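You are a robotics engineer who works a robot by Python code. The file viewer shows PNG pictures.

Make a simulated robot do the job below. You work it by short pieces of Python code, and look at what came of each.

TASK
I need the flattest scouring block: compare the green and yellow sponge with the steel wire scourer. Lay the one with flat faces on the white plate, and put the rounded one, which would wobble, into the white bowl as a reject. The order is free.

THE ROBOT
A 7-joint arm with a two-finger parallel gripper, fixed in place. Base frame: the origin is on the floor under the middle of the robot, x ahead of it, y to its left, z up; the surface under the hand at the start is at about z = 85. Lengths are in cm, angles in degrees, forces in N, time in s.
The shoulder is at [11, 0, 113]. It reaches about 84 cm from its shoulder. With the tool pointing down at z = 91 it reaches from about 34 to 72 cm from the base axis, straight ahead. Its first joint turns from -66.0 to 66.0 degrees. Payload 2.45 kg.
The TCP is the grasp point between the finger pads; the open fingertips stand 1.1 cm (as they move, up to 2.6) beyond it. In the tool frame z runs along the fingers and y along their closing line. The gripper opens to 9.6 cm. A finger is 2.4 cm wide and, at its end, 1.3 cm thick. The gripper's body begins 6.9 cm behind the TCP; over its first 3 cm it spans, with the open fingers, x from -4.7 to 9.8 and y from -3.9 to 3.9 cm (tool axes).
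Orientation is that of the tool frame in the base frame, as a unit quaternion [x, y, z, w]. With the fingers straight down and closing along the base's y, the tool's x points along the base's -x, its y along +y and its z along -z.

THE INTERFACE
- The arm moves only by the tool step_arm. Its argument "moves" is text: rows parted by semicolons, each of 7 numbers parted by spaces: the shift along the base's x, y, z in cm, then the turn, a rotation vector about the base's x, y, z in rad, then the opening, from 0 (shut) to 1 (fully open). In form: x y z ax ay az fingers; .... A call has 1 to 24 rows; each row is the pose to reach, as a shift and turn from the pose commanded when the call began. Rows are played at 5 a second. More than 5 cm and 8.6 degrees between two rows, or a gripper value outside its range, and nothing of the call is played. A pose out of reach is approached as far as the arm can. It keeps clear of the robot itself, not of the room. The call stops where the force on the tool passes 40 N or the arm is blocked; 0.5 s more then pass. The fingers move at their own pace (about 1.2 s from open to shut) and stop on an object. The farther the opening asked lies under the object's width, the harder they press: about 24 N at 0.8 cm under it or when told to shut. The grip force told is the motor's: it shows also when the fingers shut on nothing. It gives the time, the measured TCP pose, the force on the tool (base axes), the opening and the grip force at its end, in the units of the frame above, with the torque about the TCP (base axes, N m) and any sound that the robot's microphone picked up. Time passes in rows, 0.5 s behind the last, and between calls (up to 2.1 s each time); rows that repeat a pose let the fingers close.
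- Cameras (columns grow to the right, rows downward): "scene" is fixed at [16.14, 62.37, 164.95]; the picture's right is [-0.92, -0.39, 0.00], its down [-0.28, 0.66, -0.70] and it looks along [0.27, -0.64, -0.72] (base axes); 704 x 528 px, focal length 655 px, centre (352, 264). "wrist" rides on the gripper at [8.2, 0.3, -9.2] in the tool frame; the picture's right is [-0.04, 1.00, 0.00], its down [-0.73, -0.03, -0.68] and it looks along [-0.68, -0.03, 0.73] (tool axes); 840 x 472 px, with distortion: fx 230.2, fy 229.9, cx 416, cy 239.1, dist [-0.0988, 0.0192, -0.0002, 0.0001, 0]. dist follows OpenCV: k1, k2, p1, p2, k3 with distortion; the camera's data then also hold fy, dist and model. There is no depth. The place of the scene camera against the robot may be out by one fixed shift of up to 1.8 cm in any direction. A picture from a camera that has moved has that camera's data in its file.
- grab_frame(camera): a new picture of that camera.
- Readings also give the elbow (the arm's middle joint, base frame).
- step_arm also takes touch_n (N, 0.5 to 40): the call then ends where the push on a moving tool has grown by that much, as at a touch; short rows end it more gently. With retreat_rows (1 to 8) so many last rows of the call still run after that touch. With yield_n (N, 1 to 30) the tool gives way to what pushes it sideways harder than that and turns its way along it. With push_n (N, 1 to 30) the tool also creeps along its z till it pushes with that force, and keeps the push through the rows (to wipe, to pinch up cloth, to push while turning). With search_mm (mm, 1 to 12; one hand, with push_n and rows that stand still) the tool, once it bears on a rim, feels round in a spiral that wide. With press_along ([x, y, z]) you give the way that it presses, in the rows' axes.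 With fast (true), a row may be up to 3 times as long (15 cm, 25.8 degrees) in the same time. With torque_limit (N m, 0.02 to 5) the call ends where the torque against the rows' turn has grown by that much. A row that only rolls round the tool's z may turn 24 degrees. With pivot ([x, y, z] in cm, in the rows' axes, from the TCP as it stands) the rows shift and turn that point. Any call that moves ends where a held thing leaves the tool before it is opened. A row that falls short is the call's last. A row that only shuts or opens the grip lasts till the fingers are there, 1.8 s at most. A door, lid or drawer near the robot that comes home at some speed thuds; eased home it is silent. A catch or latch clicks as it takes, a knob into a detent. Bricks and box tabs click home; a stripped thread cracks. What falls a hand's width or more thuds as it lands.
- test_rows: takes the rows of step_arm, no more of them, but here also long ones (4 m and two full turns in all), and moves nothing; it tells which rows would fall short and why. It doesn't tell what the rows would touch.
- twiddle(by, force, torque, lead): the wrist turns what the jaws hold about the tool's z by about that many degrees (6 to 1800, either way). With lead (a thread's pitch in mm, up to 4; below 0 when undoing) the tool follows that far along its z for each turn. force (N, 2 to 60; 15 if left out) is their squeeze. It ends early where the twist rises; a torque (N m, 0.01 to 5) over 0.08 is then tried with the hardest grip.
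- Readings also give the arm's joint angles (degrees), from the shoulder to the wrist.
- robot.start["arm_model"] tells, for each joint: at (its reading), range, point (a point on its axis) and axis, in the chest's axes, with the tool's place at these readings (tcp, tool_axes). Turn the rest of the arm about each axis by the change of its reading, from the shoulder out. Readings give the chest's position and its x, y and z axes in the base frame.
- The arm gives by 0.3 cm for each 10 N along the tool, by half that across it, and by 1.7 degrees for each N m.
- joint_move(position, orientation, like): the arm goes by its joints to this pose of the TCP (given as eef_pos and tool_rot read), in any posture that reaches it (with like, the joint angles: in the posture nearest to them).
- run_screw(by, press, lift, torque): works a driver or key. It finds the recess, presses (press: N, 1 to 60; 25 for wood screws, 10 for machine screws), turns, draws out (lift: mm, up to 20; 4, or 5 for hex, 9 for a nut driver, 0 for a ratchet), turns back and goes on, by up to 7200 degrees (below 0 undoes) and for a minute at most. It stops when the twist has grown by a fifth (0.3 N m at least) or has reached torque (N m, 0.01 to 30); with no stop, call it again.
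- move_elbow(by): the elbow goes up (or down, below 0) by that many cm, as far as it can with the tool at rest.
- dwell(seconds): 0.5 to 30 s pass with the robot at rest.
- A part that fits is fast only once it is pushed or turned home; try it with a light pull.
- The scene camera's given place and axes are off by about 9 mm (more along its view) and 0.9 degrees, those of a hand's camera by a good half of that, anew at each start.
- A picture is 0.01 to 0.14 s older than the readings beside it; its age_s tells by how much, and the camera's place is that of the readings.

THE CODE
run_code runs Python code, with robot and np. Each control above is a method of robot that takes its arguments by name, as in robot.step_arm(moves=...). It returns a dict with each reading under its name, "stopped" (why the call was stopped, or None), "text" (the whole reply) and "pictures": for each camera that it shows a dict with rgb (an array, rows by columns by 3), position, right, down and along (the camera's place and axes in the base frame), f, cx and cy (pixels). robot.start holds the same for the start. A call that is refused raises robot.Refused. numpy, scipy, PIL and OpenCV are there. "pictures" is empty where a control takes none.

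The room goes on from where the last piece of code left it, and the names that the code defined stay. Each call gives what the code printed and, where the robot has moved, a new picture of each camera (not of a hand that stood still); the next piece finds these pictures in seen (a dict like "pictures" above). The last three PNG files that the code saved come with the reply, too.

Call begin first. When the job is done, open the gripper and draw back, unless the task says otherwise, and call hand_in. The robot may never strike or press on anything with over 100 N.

Request:
begin()

```text
The code runs in /workdir/runs/start0.
time: 0.0
eef_pos: [47.04, -10.65, 115.31]
tool_rot: [0.0, 1.0, 0.0, 0.0]
wrist_force: [-0.2, 0.7, 0.1]
moment: [0.04, 0.0, -0.01]
grip_width: 9.61
grip_force: 0.1
joint angles: [16.1, 10.3, -0.3, 99.2, 0.1, 70.5, -16.4]
elbow: [18.91, -2.27, 144.13]
chest position: [11.0, -0.04, 113.13]
chest axes: [[1.0, -0.0002, 0.0], [0.0002, 1.0, 0.0], [0.0, 0.0, 1.0]]
at 0 s; pictures: scene, wrist
```

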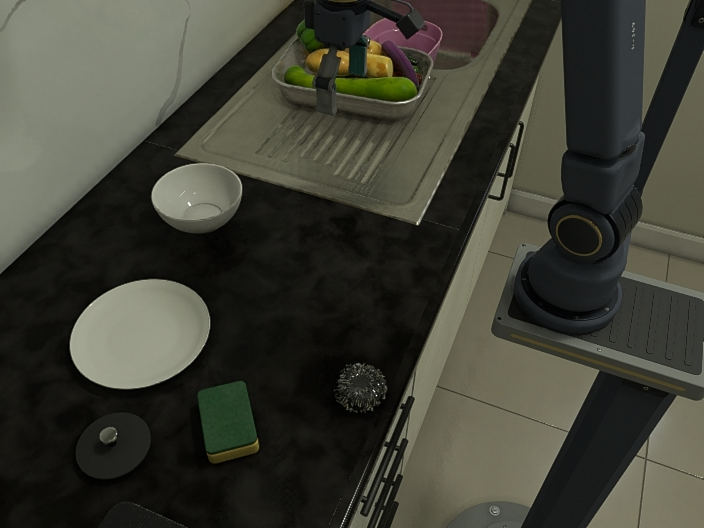

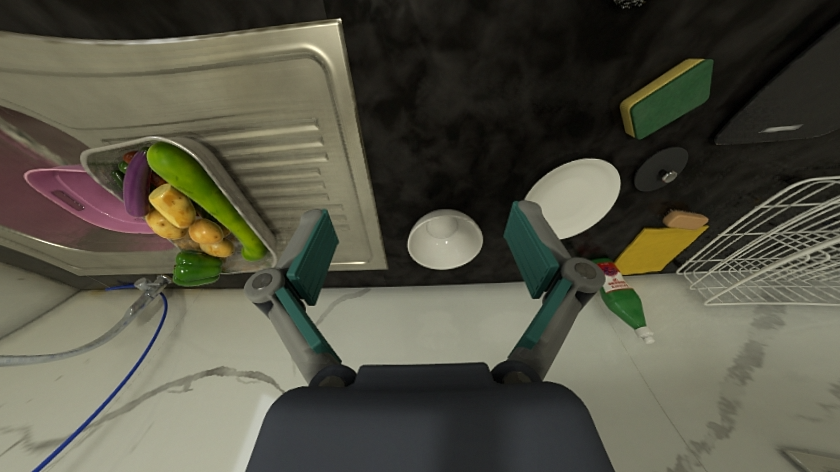

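```python
import numpy as np, cv2
from PIL import Image
print(robot.start.keys())
for k,v in robot.start['pictures'].items():
    print(k,{a:(b if a!='rgb' else b.shape) for a,b in v.items()})
print(robot.start['arm_model'])
def ray(p,u,v):
    if 'dist' in p and p['dist'] is not None:
        K=np.array([[p['f'],0,p['cx']],[0,p.get('fy',p['f']),p['cy']],[0,0,1.]])
        x,y=cv2.undistortPointsIter(np.array([[[u,v]]],float),K,np.array(p['dist'],float),None,None,(3,100,1e-9))[0,0]
    else:
        x,y=(u-p['cx'])/p['f'],(v-p['cy'])/p['f']
    d=np.array(p['right'])*x+np.array(p['down'])*y+np.array(p['along'])
    return np.array(p['position'],float),d/np.linalg.norm(d)
def onz(p,u,v,z):
    o,d=ray(p,u,v); return o+d*(z-o[2])/d[2]
def proj(p,P):
    q=np.array(P,float)-np.array(p['position'])
    c=np.array([q@np.array(p['right']),q@np.array(p['down']),q@np.array(p['along'])])
    K=np.array([[p['f'],0,p['cx']],[0,p.get('fy',p['f']) or p['f'],p['cy']],[0,0,1.]])
    D=np.array(p['dist'],float) if p.get('dist') is not None else np.zeros(5)
    return cv2.projectPoints(c[None],np.zeros(3),np.zeros(3),K,D)[0][0,0]
def tri(obs):
    A=np.zeros((3,3));b=np.zeros(3);R=[]
    for p,u,v in obs:
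        o,d=ray(p,u,v);M=np.eye(3)-np.outer(d,d);A+=M;b+=M@o;R.append((o,M))
    P=np.linalg.solve(A,b)
    return P,[round(np.linalg.norm(M@(P-o)),2) for o,M in R]
S0=robot.start['pictures']['scene'];W0=robot.start['pictures']['wrist']
def crop(p,box,s,name):
    im=Image.fromarray(p['rgb']).crop(box); im=im.resize((im.width*s,im.height*s),Image.BICUBIC); im.save(name)
for n,a,b in [('bowl rim',(197,192),(445,241)),('plate',(140,333),(572,198)),('sponge',(227,415),(673,98)),('knob',(108,435),(670,176)),('sink corner',(419,223),(340,19)),('sink corner2',(175,154),(387,269))]:
    print(n,tri([(S0,*a),(W0,*b)]))
print(onz(S0,361,388,87.5))
crop(S0,(50,260,420,528),3,'a.png')
crop(W0,(400,0,840,300),3,'b.png')
```

```text
dict_keys(['stopped', 'text', 'time', 'eef_pos', 'tool_rot', 'wrist_force', 'moment', 'grip_width', 'grip_force', 'joint angles', 'elbow', 'chest position', 'chest axes', 'pictures', 'arm_model'])
scene {'position': array([ 16.14,  62.37, 164.95]), 'right': array([-0.9225, -0.386 ,  0.    ]), 'down': array([-0.2761,  0.6597, -0.6989]), 'along': array([ 0.2698, -0.6448, -0.7152]), 'f': 654.9, 'cx': 352.0, 'cy': 264.0, 'age_s': 0.102, 'rgb': (528, 704, 3)}
wrist {'position': array([ 38.81, -10.16, 124.57]), 'right': array([ 0.0394,  0.9992, -0.0015]), 'down': array([ 0.7329, -0.0278,  0.6797]), 'along': array([ 0.6792, -0.028 , -0.7334]), 'f': 230.2, 'cx': 416.0, 'cy': 239.1, 'fy': 229.9, 'dist': array([-0.0988,  0.0192, -0.0002,  0.0001,  0.    ]), 'model': 'radial', 'age_s': 0.027, 'rgb': (472, 840, 3)}
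{'at': [16.09, 10.3, -0.31, 99.16, 0.06, 70.54, -16.41], 'range': [[-64.0, 64.0], [-84.0, 118.0], [-147.0, 147.0], [2.0, 147.0], [-164.0, 164.0], [-115.0, 115.0], [-172.0, 172.0]], 'point': [[0.0, 0.0, -11.6], [0.0, 0.0, 0.0], [1.66, -0.48, 9.52], [8.16, -2.37, 31.22], [17.66, -5.17, 30.67], [35.97, -10.56, 23.93], [35.97, -10.56, 17.43]], 'axis': [[0.0, 0.0, -1.0], [0.2772, 0.9608, 0.0], [0.1718, -0.0496, 0.9839], [0.2823, 0.9593, -0.001], [0.9044, -0.2665, -0.3331], [0.2827, 0.9592, 0.0], [-0.0001, 0.0, -1.0]], 'slides': [False, False, False, False, False, False, False], 'tcp': [35.97, -10.56, 2.27], 'tool_axes': [[-1.0, 0.0002, 0.0001], [0.0002, 1.0, 0.0], [-0.0001, 0.0, -1.0]]}
bowl rim (array([71.29766557, -5.98279928, 93.53024009]), [np.float64(2.23), np.float64(2.23)])
plate (array([65.37727845, 19.57141335, 88.70507938]), [np.float64(2.39), np.float64(2.39)])
sponge (array([46.78710618, 26.62187645, 90.18133854]), [np.float64(1.83), np.float64(1.83)])
knob (array([59.06843117, 35.29866205, 90.29764698]), [np.float64(1.8), np.float64(1.8)])
sink corner (array([ 36.89264058, -18.35260706,  90.61206813]), [np.float64(0.68), np.float64(0.68)])
sink corner2 (array([ 86.77721283, -20.11796979,  87.19916765]), [np.float64(2.17), np.float64(2.17)])
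[34.85938579 14.37598971 87.5       ]
at 0 s; pictures: a.png, b.png
```

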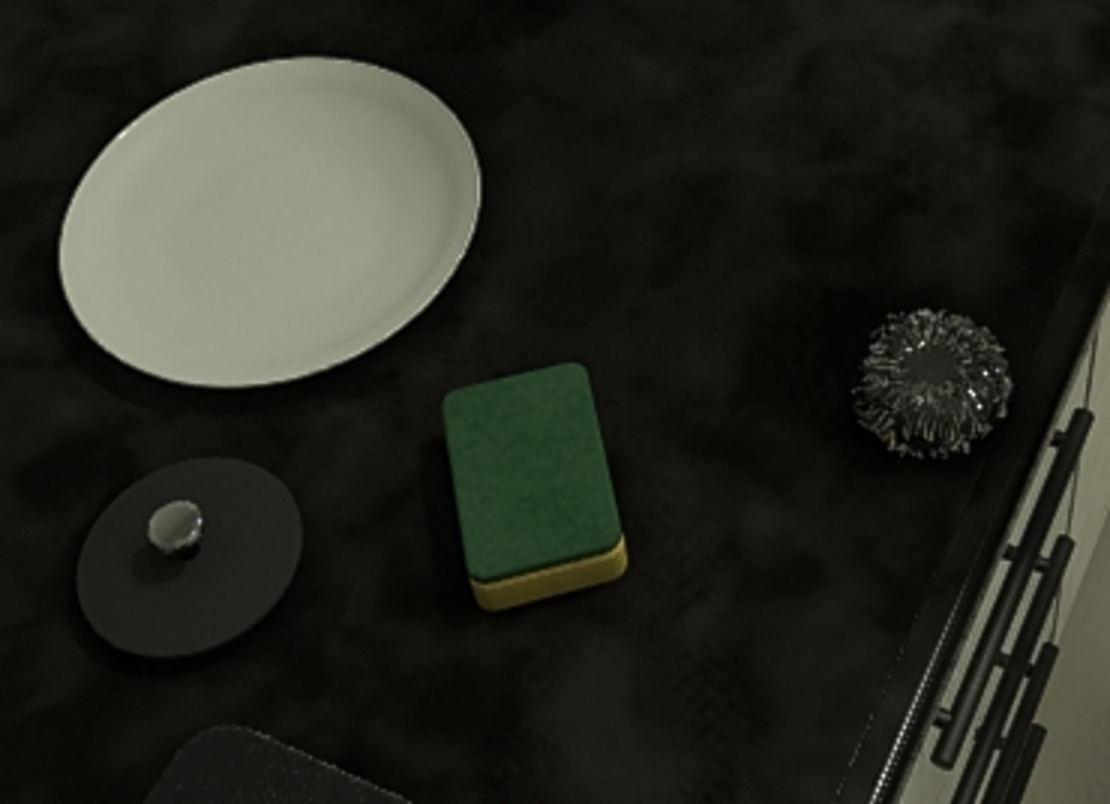

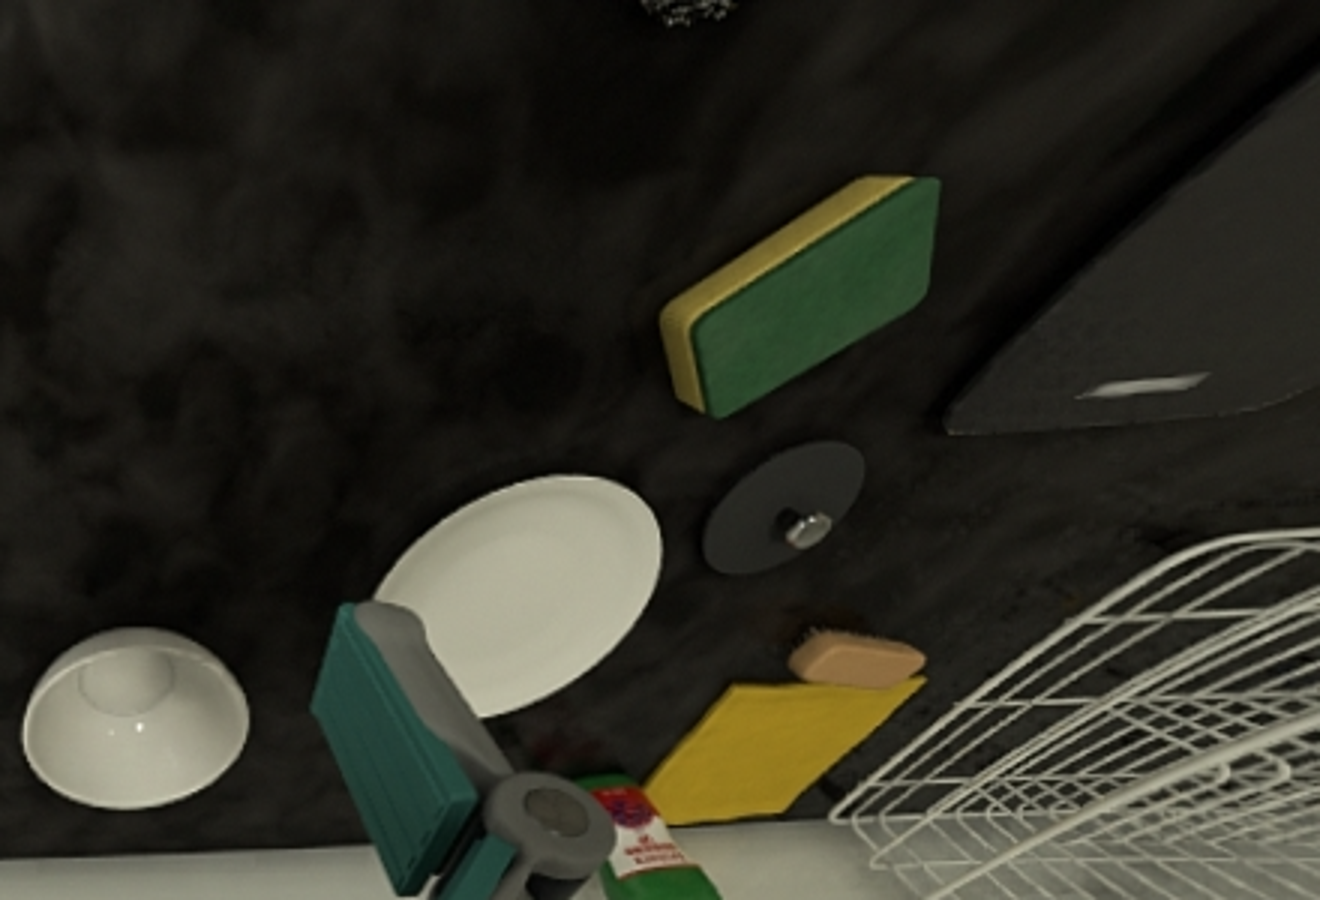

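```python
from scipy.spatial.transform import Rotation as Rot
R0=Rot.from_quat([0,1,0,0])
cur={'p':np.array(robot.start['eef_pos'],float),'R':R0,'g':1.0}
def RR(yaw=0,pitch=0,roll=0):
    return Rot.from_euler('z',yaw,degrees=True)*Rot.from_euler('y',pitch,degrees=True)*Rot.from_euler('x',roll,degrees=True)*R0
def rows_to(p,R,g,step=3.0,astep=6,hold=1):
    dp=np.array(p,float)-cur['p']; rv=(R*cur['R'].inv()).as_rotvec()
    n=max(1,int(np.ceil(np.linalg.norm(dp)/step)),int(np.ceil(np.degrees(np.linalg.norm(rv))/astep)))
    rows=[list(dp*i/n)+list(rv*i/n)+[g] for i in range(1,n+1)]
    rows+= [rows[-1]]*hold
    return '; '.join(' '.join('%.4f'%x for x in r) for r in rows)
def brief(r):
    print({k:r.get(k) for k in ['time','eef_pos','tool_rot','wrist_force','moment','grip_width','grip_force','joint angles','stopped']})
def go(p=None,R=None,g=None,step=3.0,astep=6,hold=1,**kw):
    p=cur['p'] if p is None else np.array(p,float); R=cur['R'] if R is None else R; g=cur['g'] if g is None else g
    r=robot.step_arm(moves=rows_to(p,R,g,step,astep,hold),**kw)
    cur['g']=g
    if r['stopped'] or np.linalg.norm(np.array(r['eef_pos'])-p)>0.7:
        cur['p']=np.array(r['eef_pos'],float);cur['R']=Rot.from_quat(r['tool_rot']); print(r['text'])
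    else:
        cur['p']=p;cur['R']=R; brief(r)
    return r
V={}
r=go([42,2,112]); V['a']=robot.grab_frame(camera='wrist')['pictures']['wrist']
Image.fromarray(V['a']['rgb']).save('a.png')
r=go([40,22,110]); V['b']=robot.grab_frame(camera='wrist')['pictures']['wrist']
print(r['text'])
```

```text
{'time': 1.5, 'eef_pos': [41.86, 1.94, 112.2], 'tool_rot': [-0.001, 1.0, -0.001, 0.001], 'wrist_force': [-0.6, 0.7, 0.1], 'moment': [-0.01, 0.0, 0.0], 'grip_width': 9.61, 'grip_force': 0.0, 'joint angles': [4.4, 0.9, 8.3, 116.9, -0.3, 62.2, 4.1], 'stopped': None}
{'time': 3.4, 'eef_pos': [39.9, 21.97, 109.92], 'tool_rot': [-0.001, 1.0, -0.001, 0.0], 'wrist_force': [-0.9, 0.1, 0.2], 'moment': [-0.03, 0.01, 0.02], 'grip_width': 9.61, 'grip_force': 0.0, 'joint angles': [-17.3, 12.4, 22.9, 108.3, -5.6, 60.5, 42.5], 'stopped': None}
time: 3.4
eef_pos: [39.9, 21.97, 109.92]
tool_rot: [-0.001, 1.0, -0.001, 0.0]
wrist_force: [-0.9, 0.1, 0.2]
moment: [-0.03, 0.01, 0.02]
grip_width: 9.61
grip_force: 0.0
joint angles: [-17.3, 12.4, 22.9, 108.3, -5.6, 60.5, 42.5]
elbow: [19.57, 3.76, 143.96]
joints allow a turn about the tool's z of: [130.0, -270.0]
chest position: [11.0, -0.04, 113.13]
chest axes: [[1.0, 0.0, 0.0], [0.0, 1.0, 0.0], [0.0, 0.0, 1.0]]
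at 3 s; pictures: scene, wrist, a.png
```

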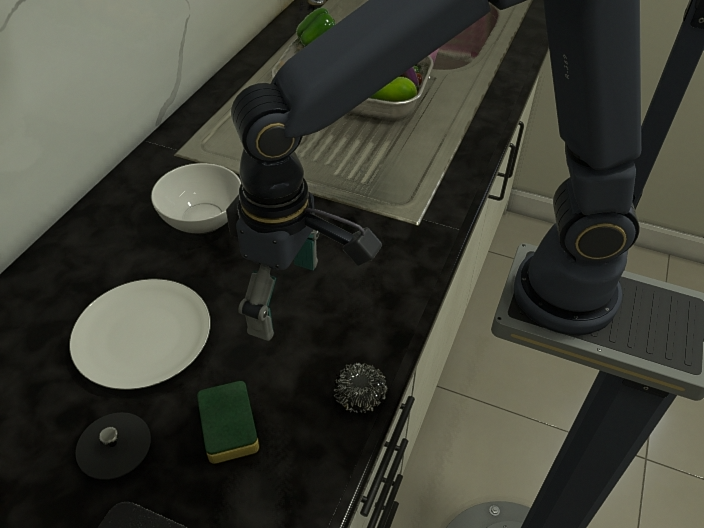

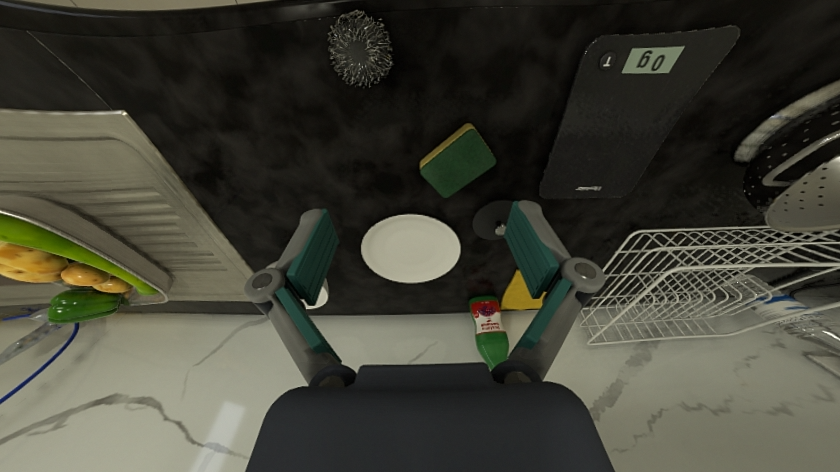

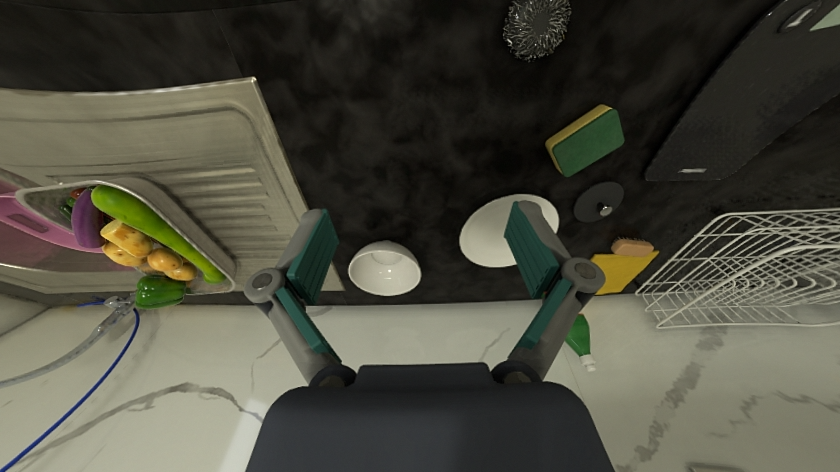

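```python
crop(V['a'],(480,0,680,230),5,'a.png')
crop(V['b'],(310,0,530,230),5,'b.png')
crop(W0,(590,0,740,200),5,'c.png')
for k in V: print(V[k]['position'],V[k]['along'])
```

```text
[ 33.8    2.41 121.35] [ 0.6792 -0.0288 -0.7334]
[ 31.96  22.36 119.29] [ 0.6779 -0.0289 -0.7345]
at 3 s; pictures: a.png, b.png, c.png
```

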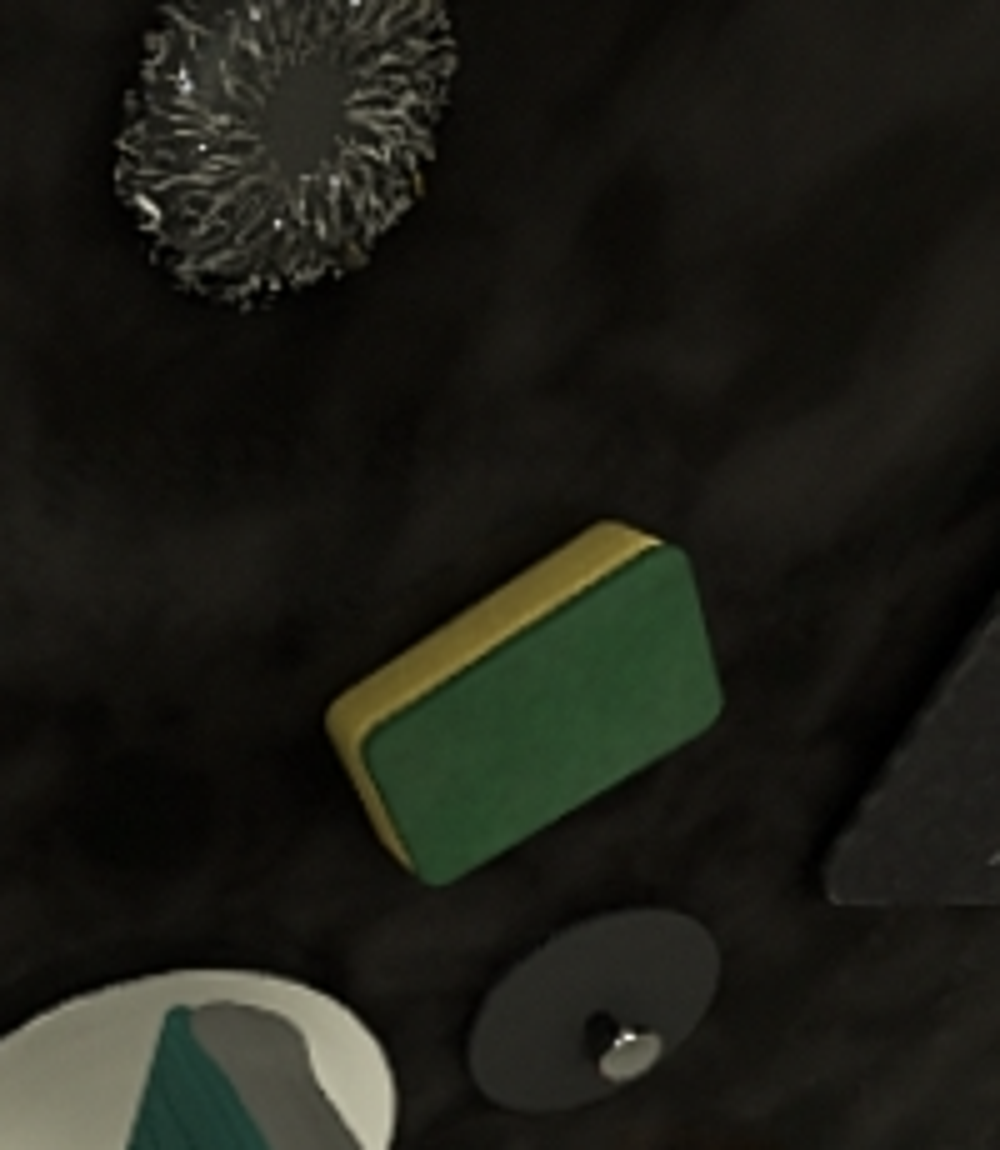

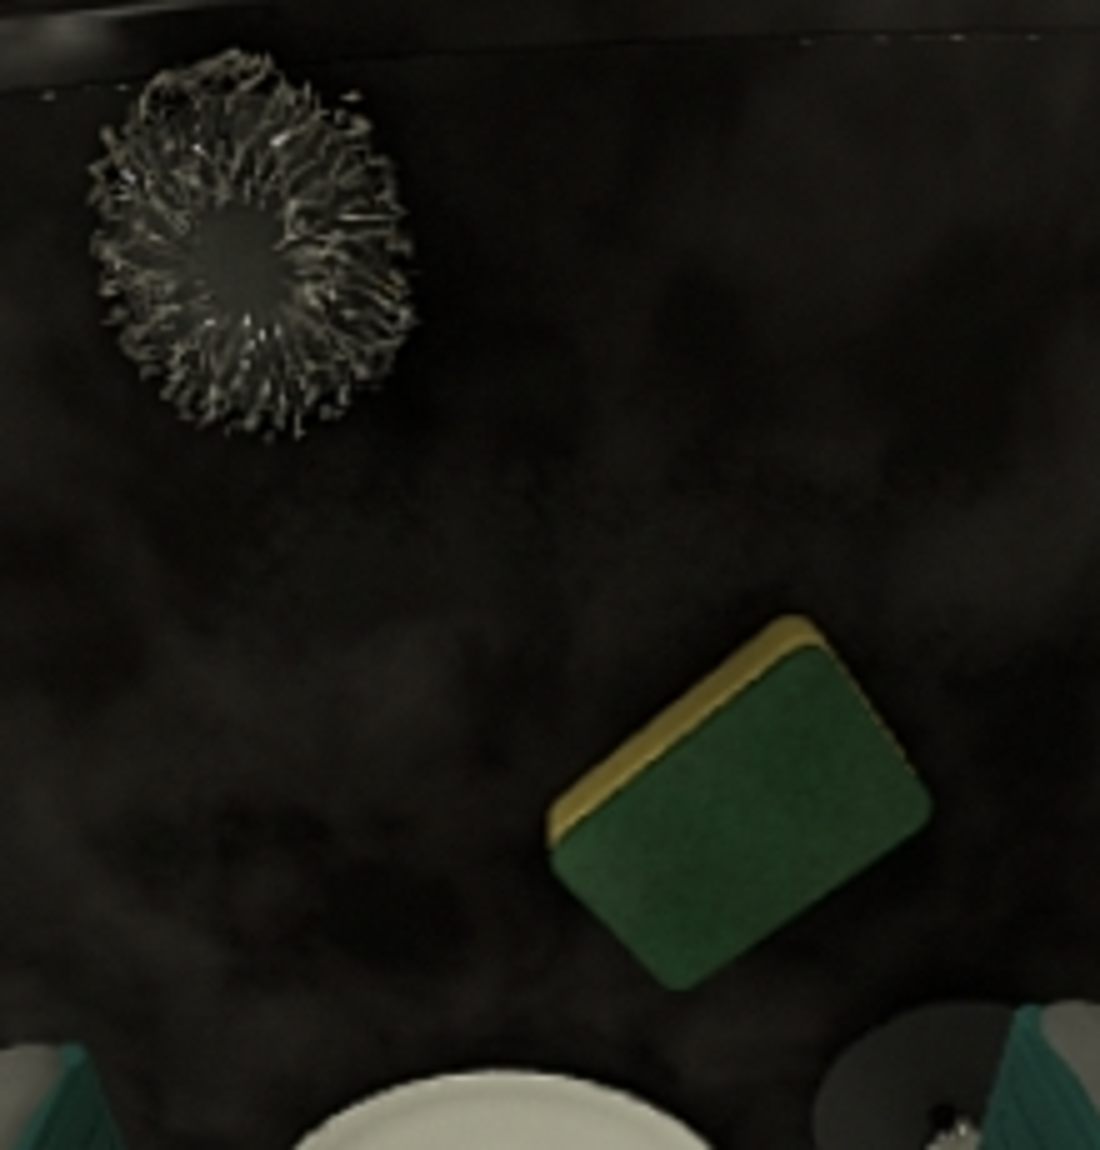

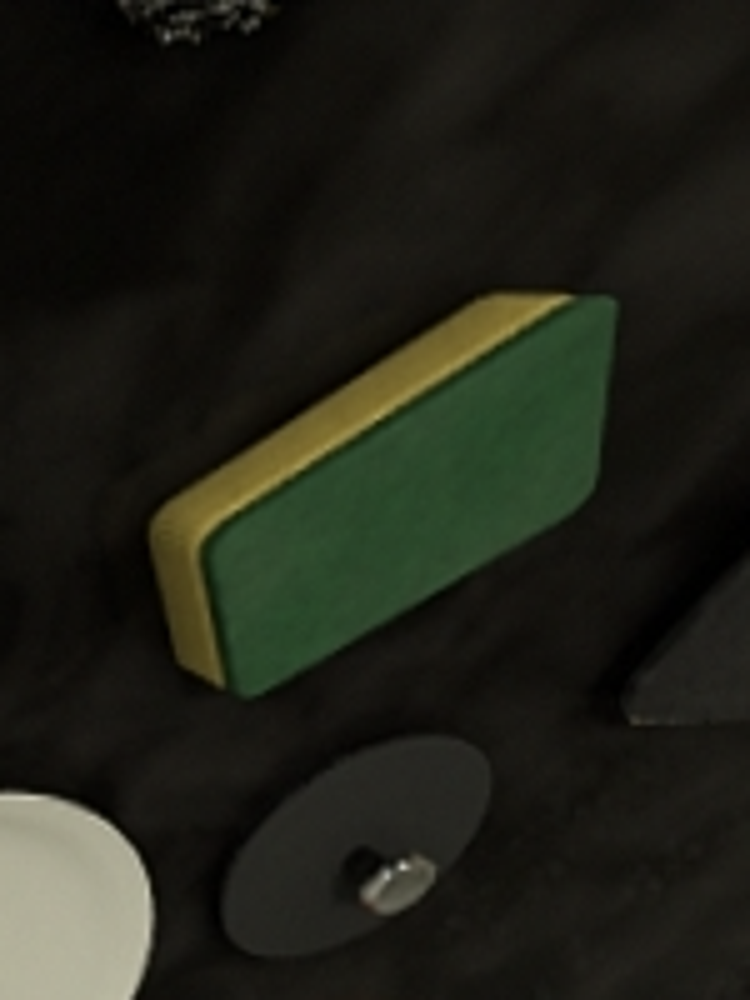

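```python
A=lambda u,v:(V['a'],480+u/5-.5,v/5-.5)
B=lambda u,v:(V['b'],310+u/5-.5,v/5-.5)
C=lambda u,v:(W0,590+u/5-.5,v/5-.5)
cs=[]
for o in [[A(360,742),B(545,858),C(205,535)],[A(682,535),B(818,635),C(622,285)],[A(728,715),B(940,812),C(595,502)],[A(428,895),B(678,1000),C(238,705)]]:
    P,e=tri(o);cs.append(P);print(P.round(2),e)
cs=np.array(cs);print(cs.mean(0),[np.linalg.norm(cs[i]-cs[(i+1)%4]) for i in range(4)])
print('bottom',tri([A(325,712),B(545,812),C(148,520)]),tri([A(607,515),B(797,608),C(490,288)]))
print('scourer top',tri([A(305,118),B(240,255)]))
print('knob',tri([A(630,1055),C(398,885)]))
print('sink corner',tri([(W0,340,19),(V['a'],255,77),(V['b'],125,111)]))
print('bowl rim',tri([(W0,445,242),(V['a'],385,272)]))
print('plate',tri([(W0,572,198),(V['a'],509,231),(V['b'],411,248)]))
```

```text
[46.81 21.95 88.25] [np.float64(0.04), np.float64(0.35), np.float64(0.32)]
[40.89 29.18 88.49] [np.float64(0.06), np.float64(0.15), np.float64(0.1)]
[45.78 33.2  88.47] [np.float64(0.04), np.float64(0.16), np.float64(0.14)]
[51.84 25.99 88.33] [np.float64(0.01), np.float64(0.27), np.float64(0.27)]
[46.32834063 27.58113871 88.38393746] [np.float64(9.341267951411076), np.float64(6.336460213176041), np.float64(9.419265831697455), np.float64(6.457743555072054)]
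bottom (array([46.82883543, 22.03315535, 85.54044795]), [np.float64(0.05), np.float64(0.13), np.float64(0.17)]) (array([41.04148834, 29.21650899, 85.15794595]), [np.float64(0.02), np.float64(0.23), np.float64(0.24)])
scourer top (array([32.39005803, 15.99494786, 88.79289552]), [np.float64(0.02), np.float64(0.02)])
knob (array([58.01634679, 35.99761051, 88.82911437]), [np.float64(0.11), np.float64(0.11)])
sink corner (array([ 36.11255691, -19.73962471,  85.67724874]), [np.float64(0.25), np.float64(0.16), np.float64(0.25)])
bowl rim (array([70.95387505, -5.61978165, 91.00362471]), [np.float64(0.03), np.float64(0.03)])
plate (array([63.94895169, 19.88217582, 87.00639674]), [np.float64(0.26), np.float64(0.22), np.float64(0.18)])
at 3 s; pictures: none, as the robot has not moved
```

```python
r=go([46.3,27.6,99],RR(-50.5)); V['c']=robot.grab_frame(camera='wrist')['pictures']['wrist']
print([proj(V['c'],c).round(1) for c in cs])
crop(V['c'],(280,20,560,280),4,'a.png')
```

```text
{'time': 5.6, 'eef_pos': [46.18, 27.72, 98.87], 'tool_rot': [0.427, 0.904, 0.0, -0.001], 'wrist_force': [1.0, 0.1, 0.3], 'moment': [0.01, 0.01, -0.02], 'grip_width': 9.61, 'grip_force': 0.1, 'joint angles': [-31.2, 34.8, 9.7, 96.5, -7.2, 49.4, 94.3], 'stopped': None}
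[array([385.1, 201.3]), array([370.2, 101.7]), array([452.8,  98. ]), array([448.2, 200.4])]
at 6 s; pictures: scene, wrist, a.png
```

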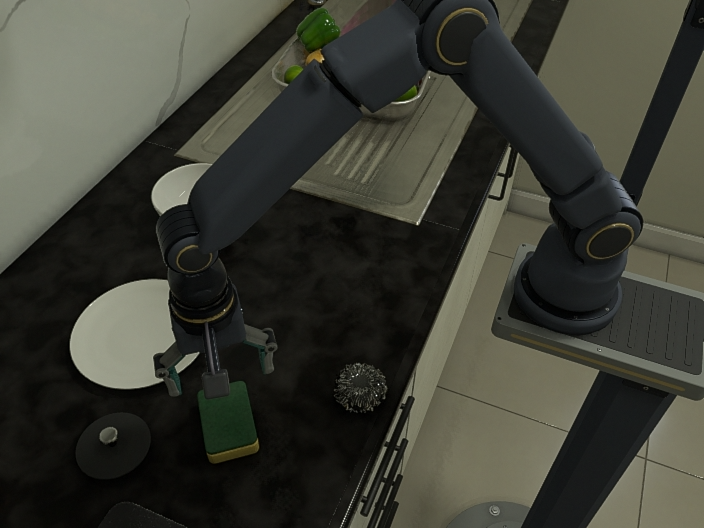

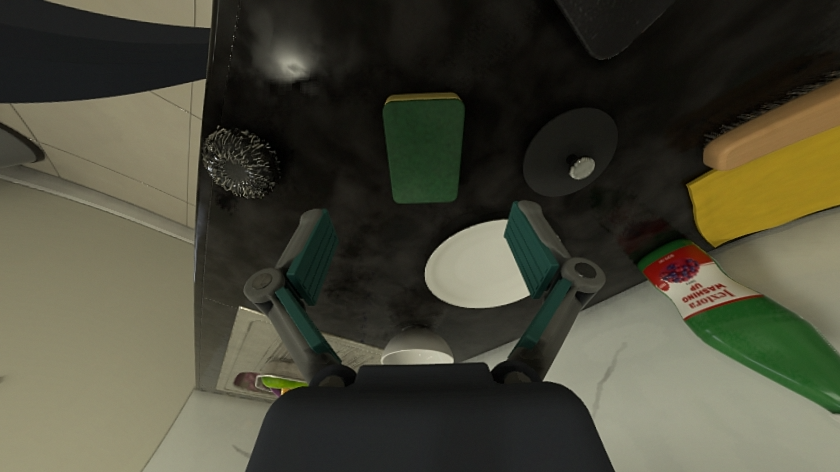

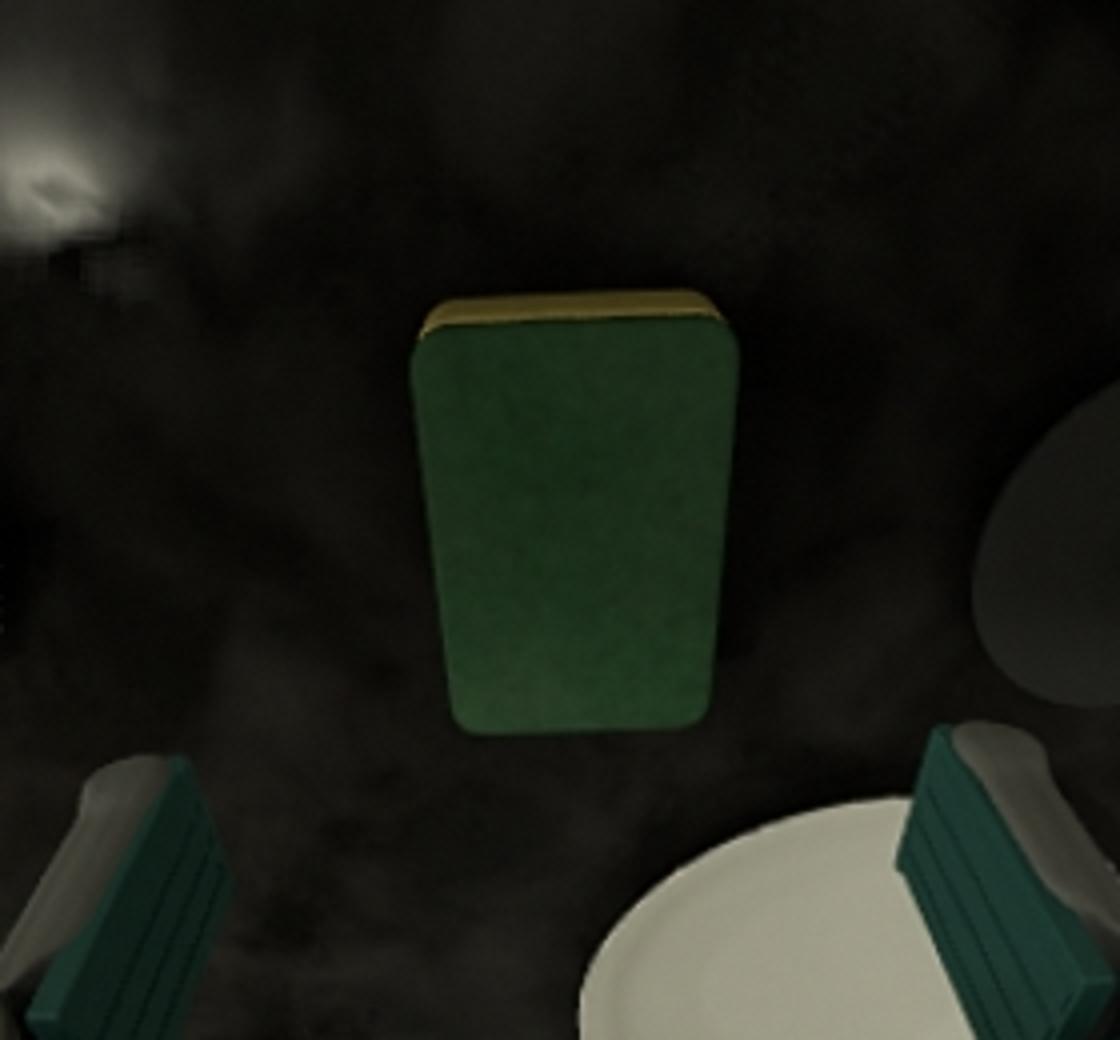

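```python
from scipy.optimize import least_squares
D=lambda u,v:(V['c'],280+u/4-.5,20+v/4-.5)
print('tcp proj',proj(V['c'],r['eef_pos']))
Rt=Rot.from_quat(r['tool_rot']);pt=np.array(r['eef_pos'])
for s in (-1,1):
  for x in (-1.2,1.2):
    print(s,x,proj(V['c'],pt+Rt.apply([x,s*4.8,1.1])).round(1))
obs=[[A(360,742),B(545,858),C(205,535),D(455,738)],[A(682,535),B(818,635),C(622,285),D(408,326)],[A(728,715),B(940,812),C(595,502),D(742,314)],[A(428,895),B(678,1000),C(238,705),D(709,727)],
 [A(305,118),B(240,255),(V['c'],234.5,170.5)],[A(630,1055),C(398,885),(V['c'],583,168)],[(W0,340,19),(V['a'],255,77),(V['b'],125,111),(V['c'],238,307)],
 [(W0,715,144),(V['a'],644.5,180),(V['b'],540,197),(V['c'],603,63)]]
def corr(p,x):
    M=np.array([p['right'],p['down'],p['along']]).T
    q=dict(p);q['position']=np.array(p['position'])+M@x[:3]
    M2=M@Rot.from_rotvec(np.radians(x[3:6])).as_matrix()
    q['right'],q['down'],q['along']=M2.T
    return q
P0=np.array([tri(o)[0] for o in obs])
def res(x):
    P=x[6:].reshape(-1,3);e=[]
    for Pi,o in zip(P,obs):
        for p,u,v in o: e+=list(proj(corr(p,x),Pi)-[u,v])
    return np.r_[e,x[:3]/0.35,x[3:6]/0.4]
sol=least_squares(res,np.r_[np.zeros(6),P0.ravel()],loss='soft_l1')
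X=sol.x[:6];print(X.round(2));print(sol.x[6:].reshape(-1,3).round(2));print(sol.fun.round(1))
print(sol.x[6:].reshape(-1,3)[:4].mean(0))
for s in (-1,1):
  for x in (-1.2,1.2):
    print(s,x,proj(corr(V['c'],X),pt+Rt.apply([x,s*4.8,1.1])).round(1))
```

```text
tcp proj [412.08593242 232.81671969]
-1 -1.2 [336. 238.]
-1 1.2 [324.3 205.9]
1 -1.2 [492.3 233.6]
1 1.2 [500.3 200.2]
[-0.19  0.39  0.33 -0.3  -0.2   0.59]
[[ 47.7   21.72  88.5 ]
 [ 41.82  29.15  88.49]
 [ 46.8   33.16  88.49]
 [ 52.79  25.79  88.46]
 [ 33.11  15.97  88.56]
 [ 59.32  35.96  89.  ]
 [ 36.54 -19.83  85.53]
 [ 53.8   41.78  87.31]]
[-0.1  0.6 -0.6 -0.4  0.4  1.4 -0.3 -0.7  0.3  0.   0.6  0.1 -0.4 -0.6
  0.   0.3 -0.2  0.   0.6  0.1 -0.  -0.2 -0.1  0.1  0.1 -0.1 -0.1 -0.4
  0.1  0.7 -0.1 -0.  -0.6 -0.7  1.1  0.9 -0.4  0.1 -0.1  0.4  0.3  0.8
 -0.4 -0.4  0.8  0.3 -0.9  0.  -0.  -0.8  0.7  0.2  0.  -0.8 -0.1 -0.8
 -0.8  0.3  0.5  0.1 -0.5  1.1  0.9 -0.7 -0.5  1.5]
[47.27910951 27.45687257 88.48468268]
-1 -1.2 [338.  231.1]
-1 1.2 [325.9 197.5]
1 -1.2 [498.1 224.8]
1 1.2 [506.6 189.6]
at 6 s; pictures: none, as the robot has not moved
```

```python
fo=[(-1,1,D(180,757)),(-1,-1,D(234,880)),(1,1,D(940,728)),(1,-1,D(897,865))]
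def res2(x):
    e=list(res(x[3:])); hw,hx,tz=x[:3]
    q=corr(V['c'],x[3:9])
    for s,sx,(p,u,v) in fo:
        e+=list((proj(q,pt+Rt.apply([sx*hx,s*hw,tz]))-[u,v])/1.0)
    return np.r_[e,(hw-4.8)/0.15,(hx-1.1)/0.2,(tz-1.1)/0.2]
sol=least_squares(res2,np.r_[4.8,1.2,1.1,np.zeros(6),P0.ravel()],loss='soft_l1')
X=sol.x[3:9];print(sol.x[:9].round(2));PP=sol.x[9:].reshape(-1,3);print(PP.round(2));print(sol.fun.round(1));print(PP[:4].mean(0))
def rim(p,seed,th):
    g=cv2.cvtColor(p['rgb'],cv2.COLOR_RGB2GRAY)
    m=(g>th).astype(np.uint8);n,l=cv2.connectedComponents(m)
    mm=(l==l[seed[1],seed[0]]).astype(np.uint8)
    return max(cv2.findContours(mm,cv2.RETR_EXTERNAL,cv2.CHAIN_APPROX_NONE)[0],key=len)[:,0]
def circ(p,pts,z):
    Q=np.array([onz(p,u,v,z)[:2] for u,v in pts])
    s=least_squares(lambda c:np.linalg.norm(Q-c[:2],axis=1)-c[2],np.r_[Q.mean(0),8],loss='soft_l1',f_scale=0.1)
    return s.x.round(2),np.abs(s.fun).mean().round(2)
for z in (86.5,87,87.5):
    print('plate',z,circ(corr(V['b'],X),rim(V['b'],(411,248),90),z))
    c=rim(V['c'],(470,265),90);c=c[c[:,0]<498]
    print('plate',z,circ(corr(V['c'],X),c,z))
print('bowl',tri([(corr(W0,X),445,242),(corr(V['a'],X),385,272)]))
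crop(W0,(390,190,500,290),8,'a.png');crop(V['a'],(330,220,440,320),8,'b.png')
```

```text
[ 4.73  1.13  0.97 -0.36 -0.15  0.96 -0.17 -0.09  0.53]
[[ 47.61  21.63  87.64]
 [ 41.71  29.06  87.67]
 [ 46.68  33.08  87.66]
 [ 52.7   25.71  87.59]
 [ 33.04  15.85  87.71]
 [ 59.22  35.91  88.13]
 [ 36.53 -20.01  84.57]
 [ 53.68  41.73  86.46]]
[-0.1  0.5 -0.4 -0.7  0.3  1.6 -0.3 -0.4  0.5 -0.   0.9 -0.3 -0.5 -0.4
  0.1  0.6 -0.  -0.   0.9 -0.2 -0.1 -0.1 -0.   0.3  0.2 -0.1  0.1 -0.7
 -0.1  0.8 -0.1  0.1 -0.5 -0.6  1.4  0.4 -0.2  0.4  0.   0.4  0.2  0.9
 -0.4 -0.4  0.8  0.6 -0.8 -0.1 -0.  -1.3  0.7  0.3 -0.1 -0.6  0.  -0.8
 -0.4  0.1  0.4  0.2 -1.  -0.4  2.7 -0.4 -0.2  1.3  0.3  0.  -1.   1.6
 -0.8 -0.5  0.5 -0.9 -0.4  0.1 -0.7]
[47.17586549 27.37052286 87.64107214]
plate 86.5 (array([65.98, 19.33,  9.78]), np.float64(0.09))
plate 86.5 (array([65.82, 19.48,  9.68]), np.float64(0.05))
plate 87 (array([65.46, 19.37,  9.62]), np.float64(0.08))
plate 87 (array([65.24, 19.82,  9.44]), np.float64(0.05))
plate 87.5 (array([64.94, 19.41,  9.47]), np.float64(0.08))
plate 87.5 (array([64.65, 20.16,  9.21]), np.float64(0.05))
bowl (array([71.55359572, -6.11771556, 90.32114826]), [np.float64(0.03), np.float64(0.03)])
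at 6 s; pictures: a.png, b.png
```

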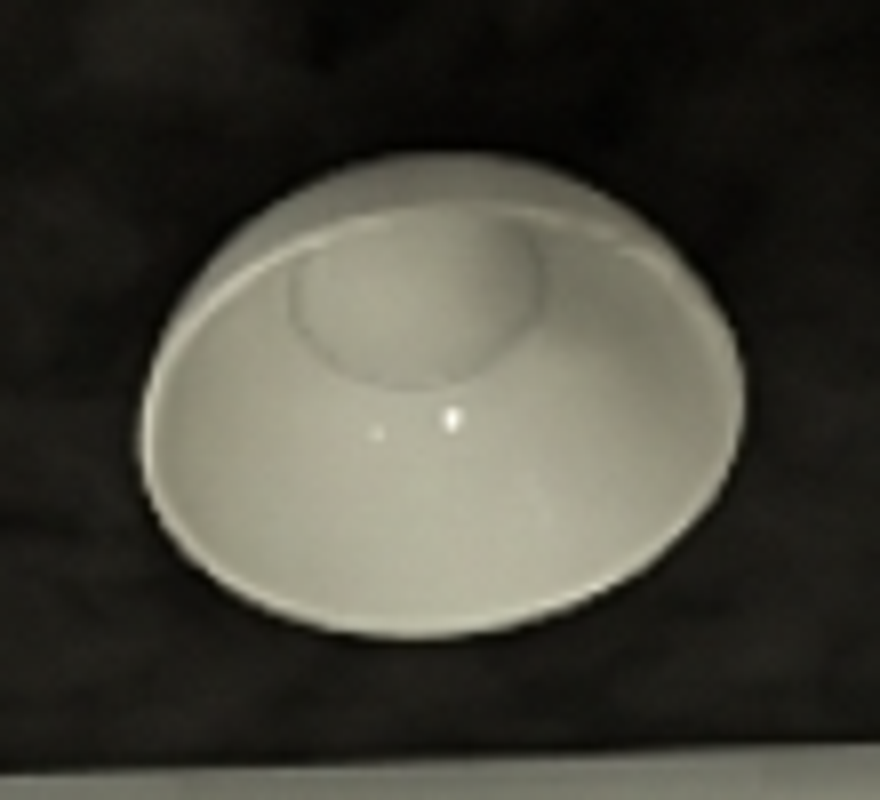

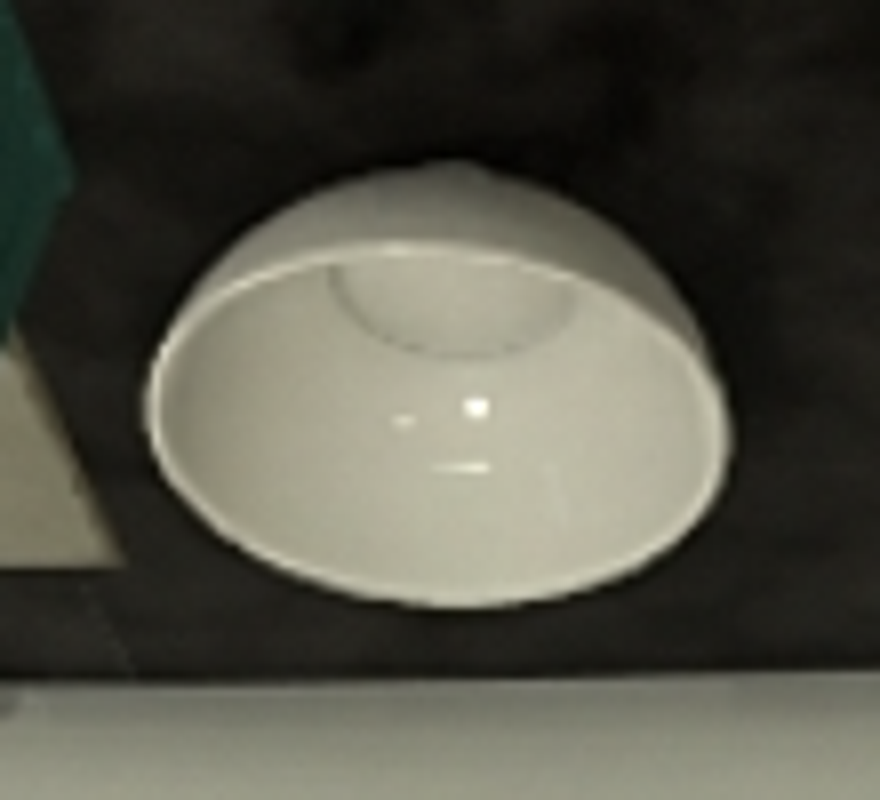

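```python
r=go([47.1,27.4,92.5],RR(-51.2),step=2); V['d']=robot.grab_frame(camera='wrist')['pictures']['wrist']
Image.fromarray(V['d']['rgb']).save('a.png')
print([proj(corr(V['d'],X),c).round(1) for c in PP[:4]])
r=go([47.1,27.4,88.0],step=1,touch_n=4); V['e']=robot.grab_frame(camera='wrist')['pictures']['wrist']
print([proj(corr(V['e'],X),c).round(1) for c in PP[:4]])
```

```text
{'time': 6.8, 'eef_pos': [46.95, 27.46, 92.41], 'tool_rot': [0.43, 0.903, 0.001, -0.001], 'wrist_force': [0.4, -0.7, 0.0], 'moment': [-0.02, 0.01, 0.02], 'grip_width': 9.61, 'grip_force': 0.1, 'joint angles': [-31.7, 42.7, 7.9, 97.1, -8.1, 40.8, 94.6], 'stopped': None}
[array([382.5, 243.7]), array([359.3, 116.6]), array([479.3, 110.8]), array([464.2, 240.4])]
{'time': 9.1, 'eef_pos': [47.06, 27.33, 87.91], 'tool_rot': [0.43, 0.903, 0.001, -0.001], 'wrist_force': [-0.2, -0.1, 0.5], 'moment': [0.03, 0.01, 0.03], 'grip_width': 9.61, 'grip_force': 0.0, 'joint angles': [-31.5, 48.7, 8.0, 96.6, -10.3, 35.4, 96.1], 'stopped': None}
[array([374.3, 289.4]), array([334.8, 143.5]), array([504.1, 135.5]), array([474.1, 285.6])]
at 9 s; pictures: scene, wrist, a.png
```

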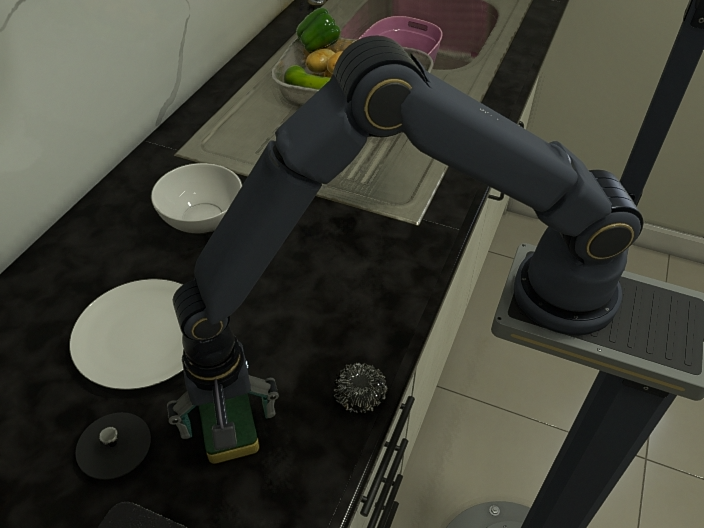

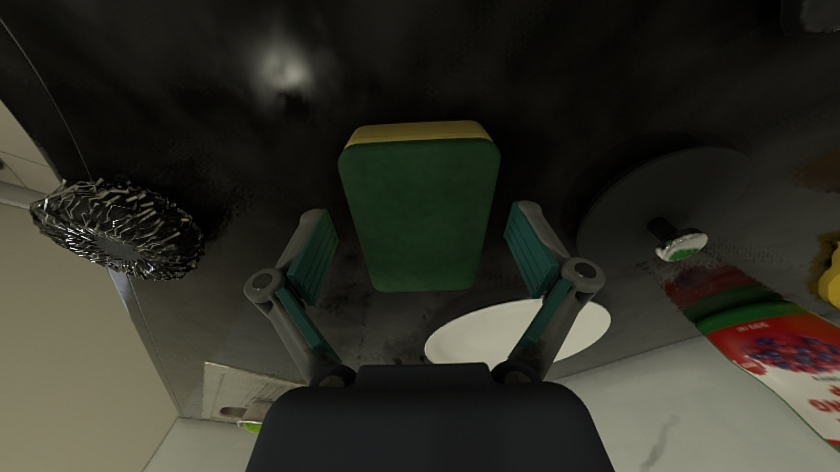

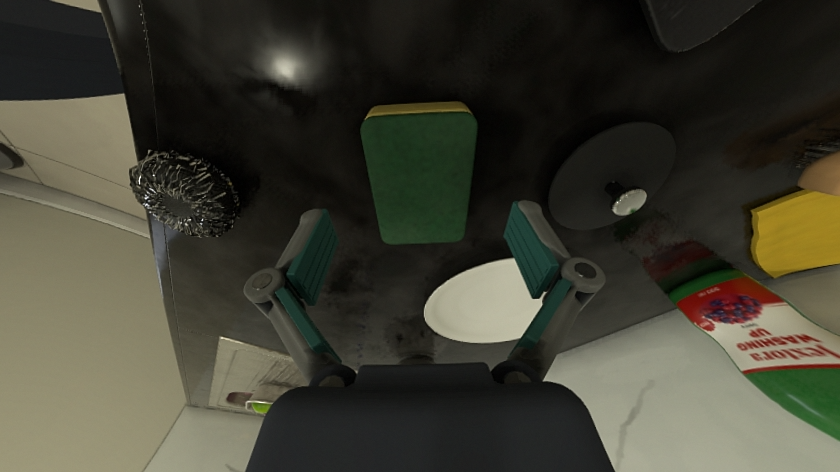

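```python
r=go([47.1,27.4,87.7],g=0.75,hold=2)
r=go(g=0.60,hold=4)
```

```text
{'time': 9.9, 'eef_pos': [47.03, 27.49, 87.63], 'tool_rot': [0.433, 0.902, 0.001, 0.0], 'wrist_force': [0.3, -0.3, 0.8], 'moment': [0.01, 0.02, -0.02], 'grip_width': 7.22, 'grip_force': 0.1, 'joint angles': [-31.6, 49.0, 7.8, 96.6, -10.2, 35.0, 96.4], 'stopped': None}
{'time': 11.7, 'eef_pos': [47.03, 27.49, 87.67], 'tool_rot': [0.433, 0.902, 0.001, 0.0], 'wrist_force': [0.2, 0.1, 0.3], 'moment': [0.01, -0.01, 0.03], 'grip_width': 5.94, 'grip_force': 3.3, 'joint angles': [-31.6, 49.0, 7.8, 96.6, -10.2, 35.1, 96.4], 'stopped': None}
at 12 s; pictures: scene, wrist
```

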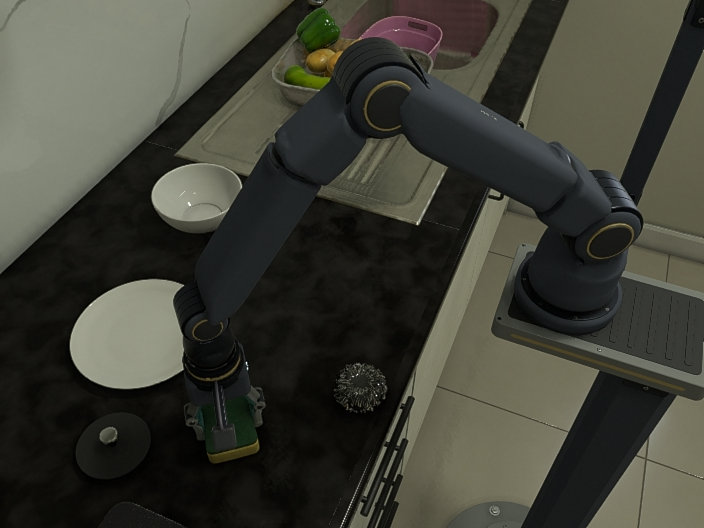

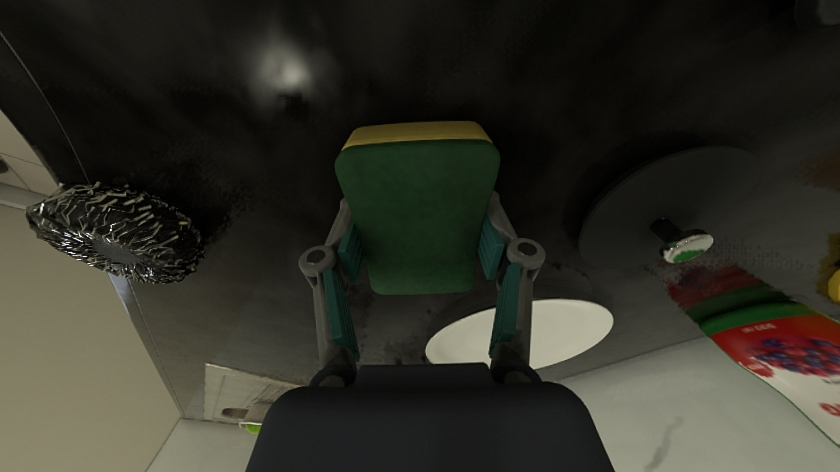

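```python
r=go(g=0.56,hold=3)
r=go([47.1,27.4,97],step=1.5)
print(robot.test_rows(moves=rows_to([65.6,19.4,97],RR(-40),0.56,step=30,astep=90,hold=0)+'; 18.5 -8 -9 0 0 0.2 0.56')['text'])
```

```text
{'time': 13.3, 'eef_pos': [47.06, 27.37, 87.68], 'tool_rot': [0.433, 0.902, 0.001, 0.001], 'wrist_force': [2.1, 0.4, 1.8], 'moment': [0.0, -0.05, 0.01], 'grip_width': 5.55, 'grip_force': 5.2, 'joint angles': [-31.6, 48.9, 7.8, 96.6, -10.2, 35.1, 96.4], 'stopped': None}
{'time': 16.1, 'eef_pos': [47.09, 27.65, 97.04], 'tool_rot': [0.433, 0.902, 0.002, 0.0], 'wrist_force': [-0.3, 0.9, 0.8], 'moment': [-0.04, 0.01, -0.04], 'grip_width': 5.5, 'grip_force': 4.2, 'joint angles': [-30.7, 37.6, 9.2, 96.0, -7.6, 46.9, 94.4], 'stopped': None}
every row is in reach
at 16 s; pictures: scene, wrist
```

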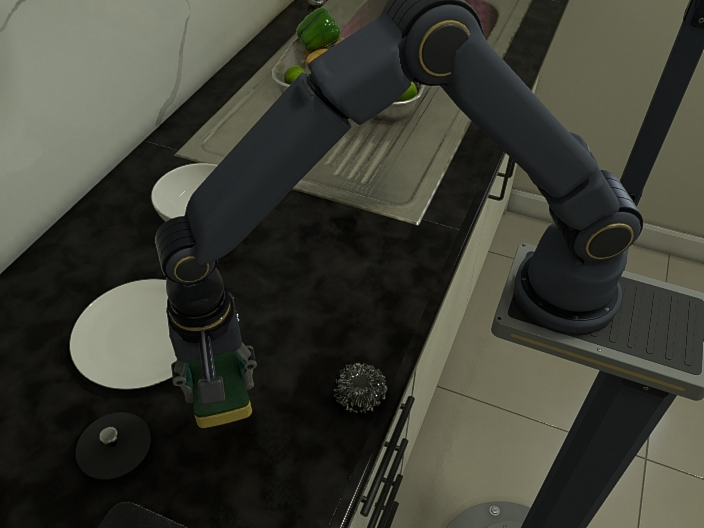

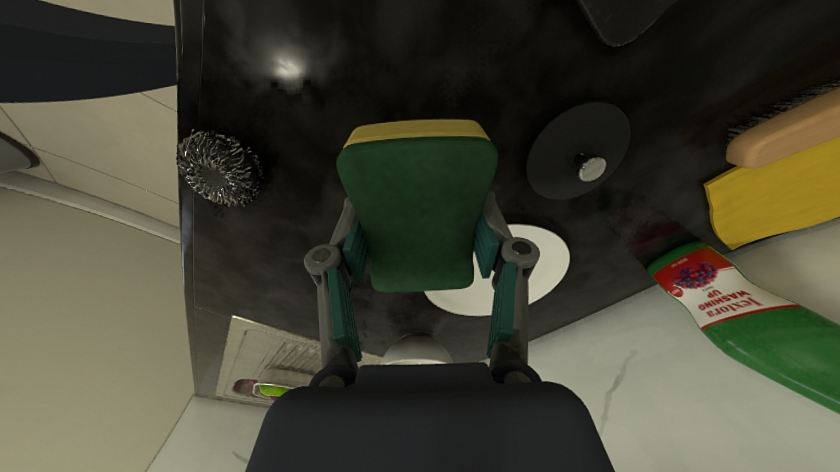

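```python
r=go([65.7,19.4,95],RR(-45),step=2)
V['f']=robot.grab_frame(camera='wrist')['pictures']['wrist']
im=V['f']['rgb'].copy();q=corr(V['f'],X)
for a in np.arange(0,360,10):
    u,v=proj(q,[65.7+9.65*np.cos(np.radians(a)),19.4+9.65*np.sin(np.radians(a)),86.7]);cv2.circle(im,(int(round(u)),int(round(v))),1,(255,0,0),-1)
Image.fromarray(im).resize((1680,944)).save('a.png')
```

```text
{'time': 18.7, 'eef_pos': [65.71, 19.37, 94.9], 'tool_rot': [0.384, 0.923, -0.003, 0.0], 'wrist_force': [-0.5, -0.7, 0.4], 'moment': [-0.02, -0.02, 0.02], 'grip_width': 5.5, 'grip_force': 4.7, 'joint angles': [-16.1, 61.7, 8.6, 52.2, -8.5, 66.8, 68.7], 'stopped': None}
at 19 s; pictures: scene, wrist, a.png
```

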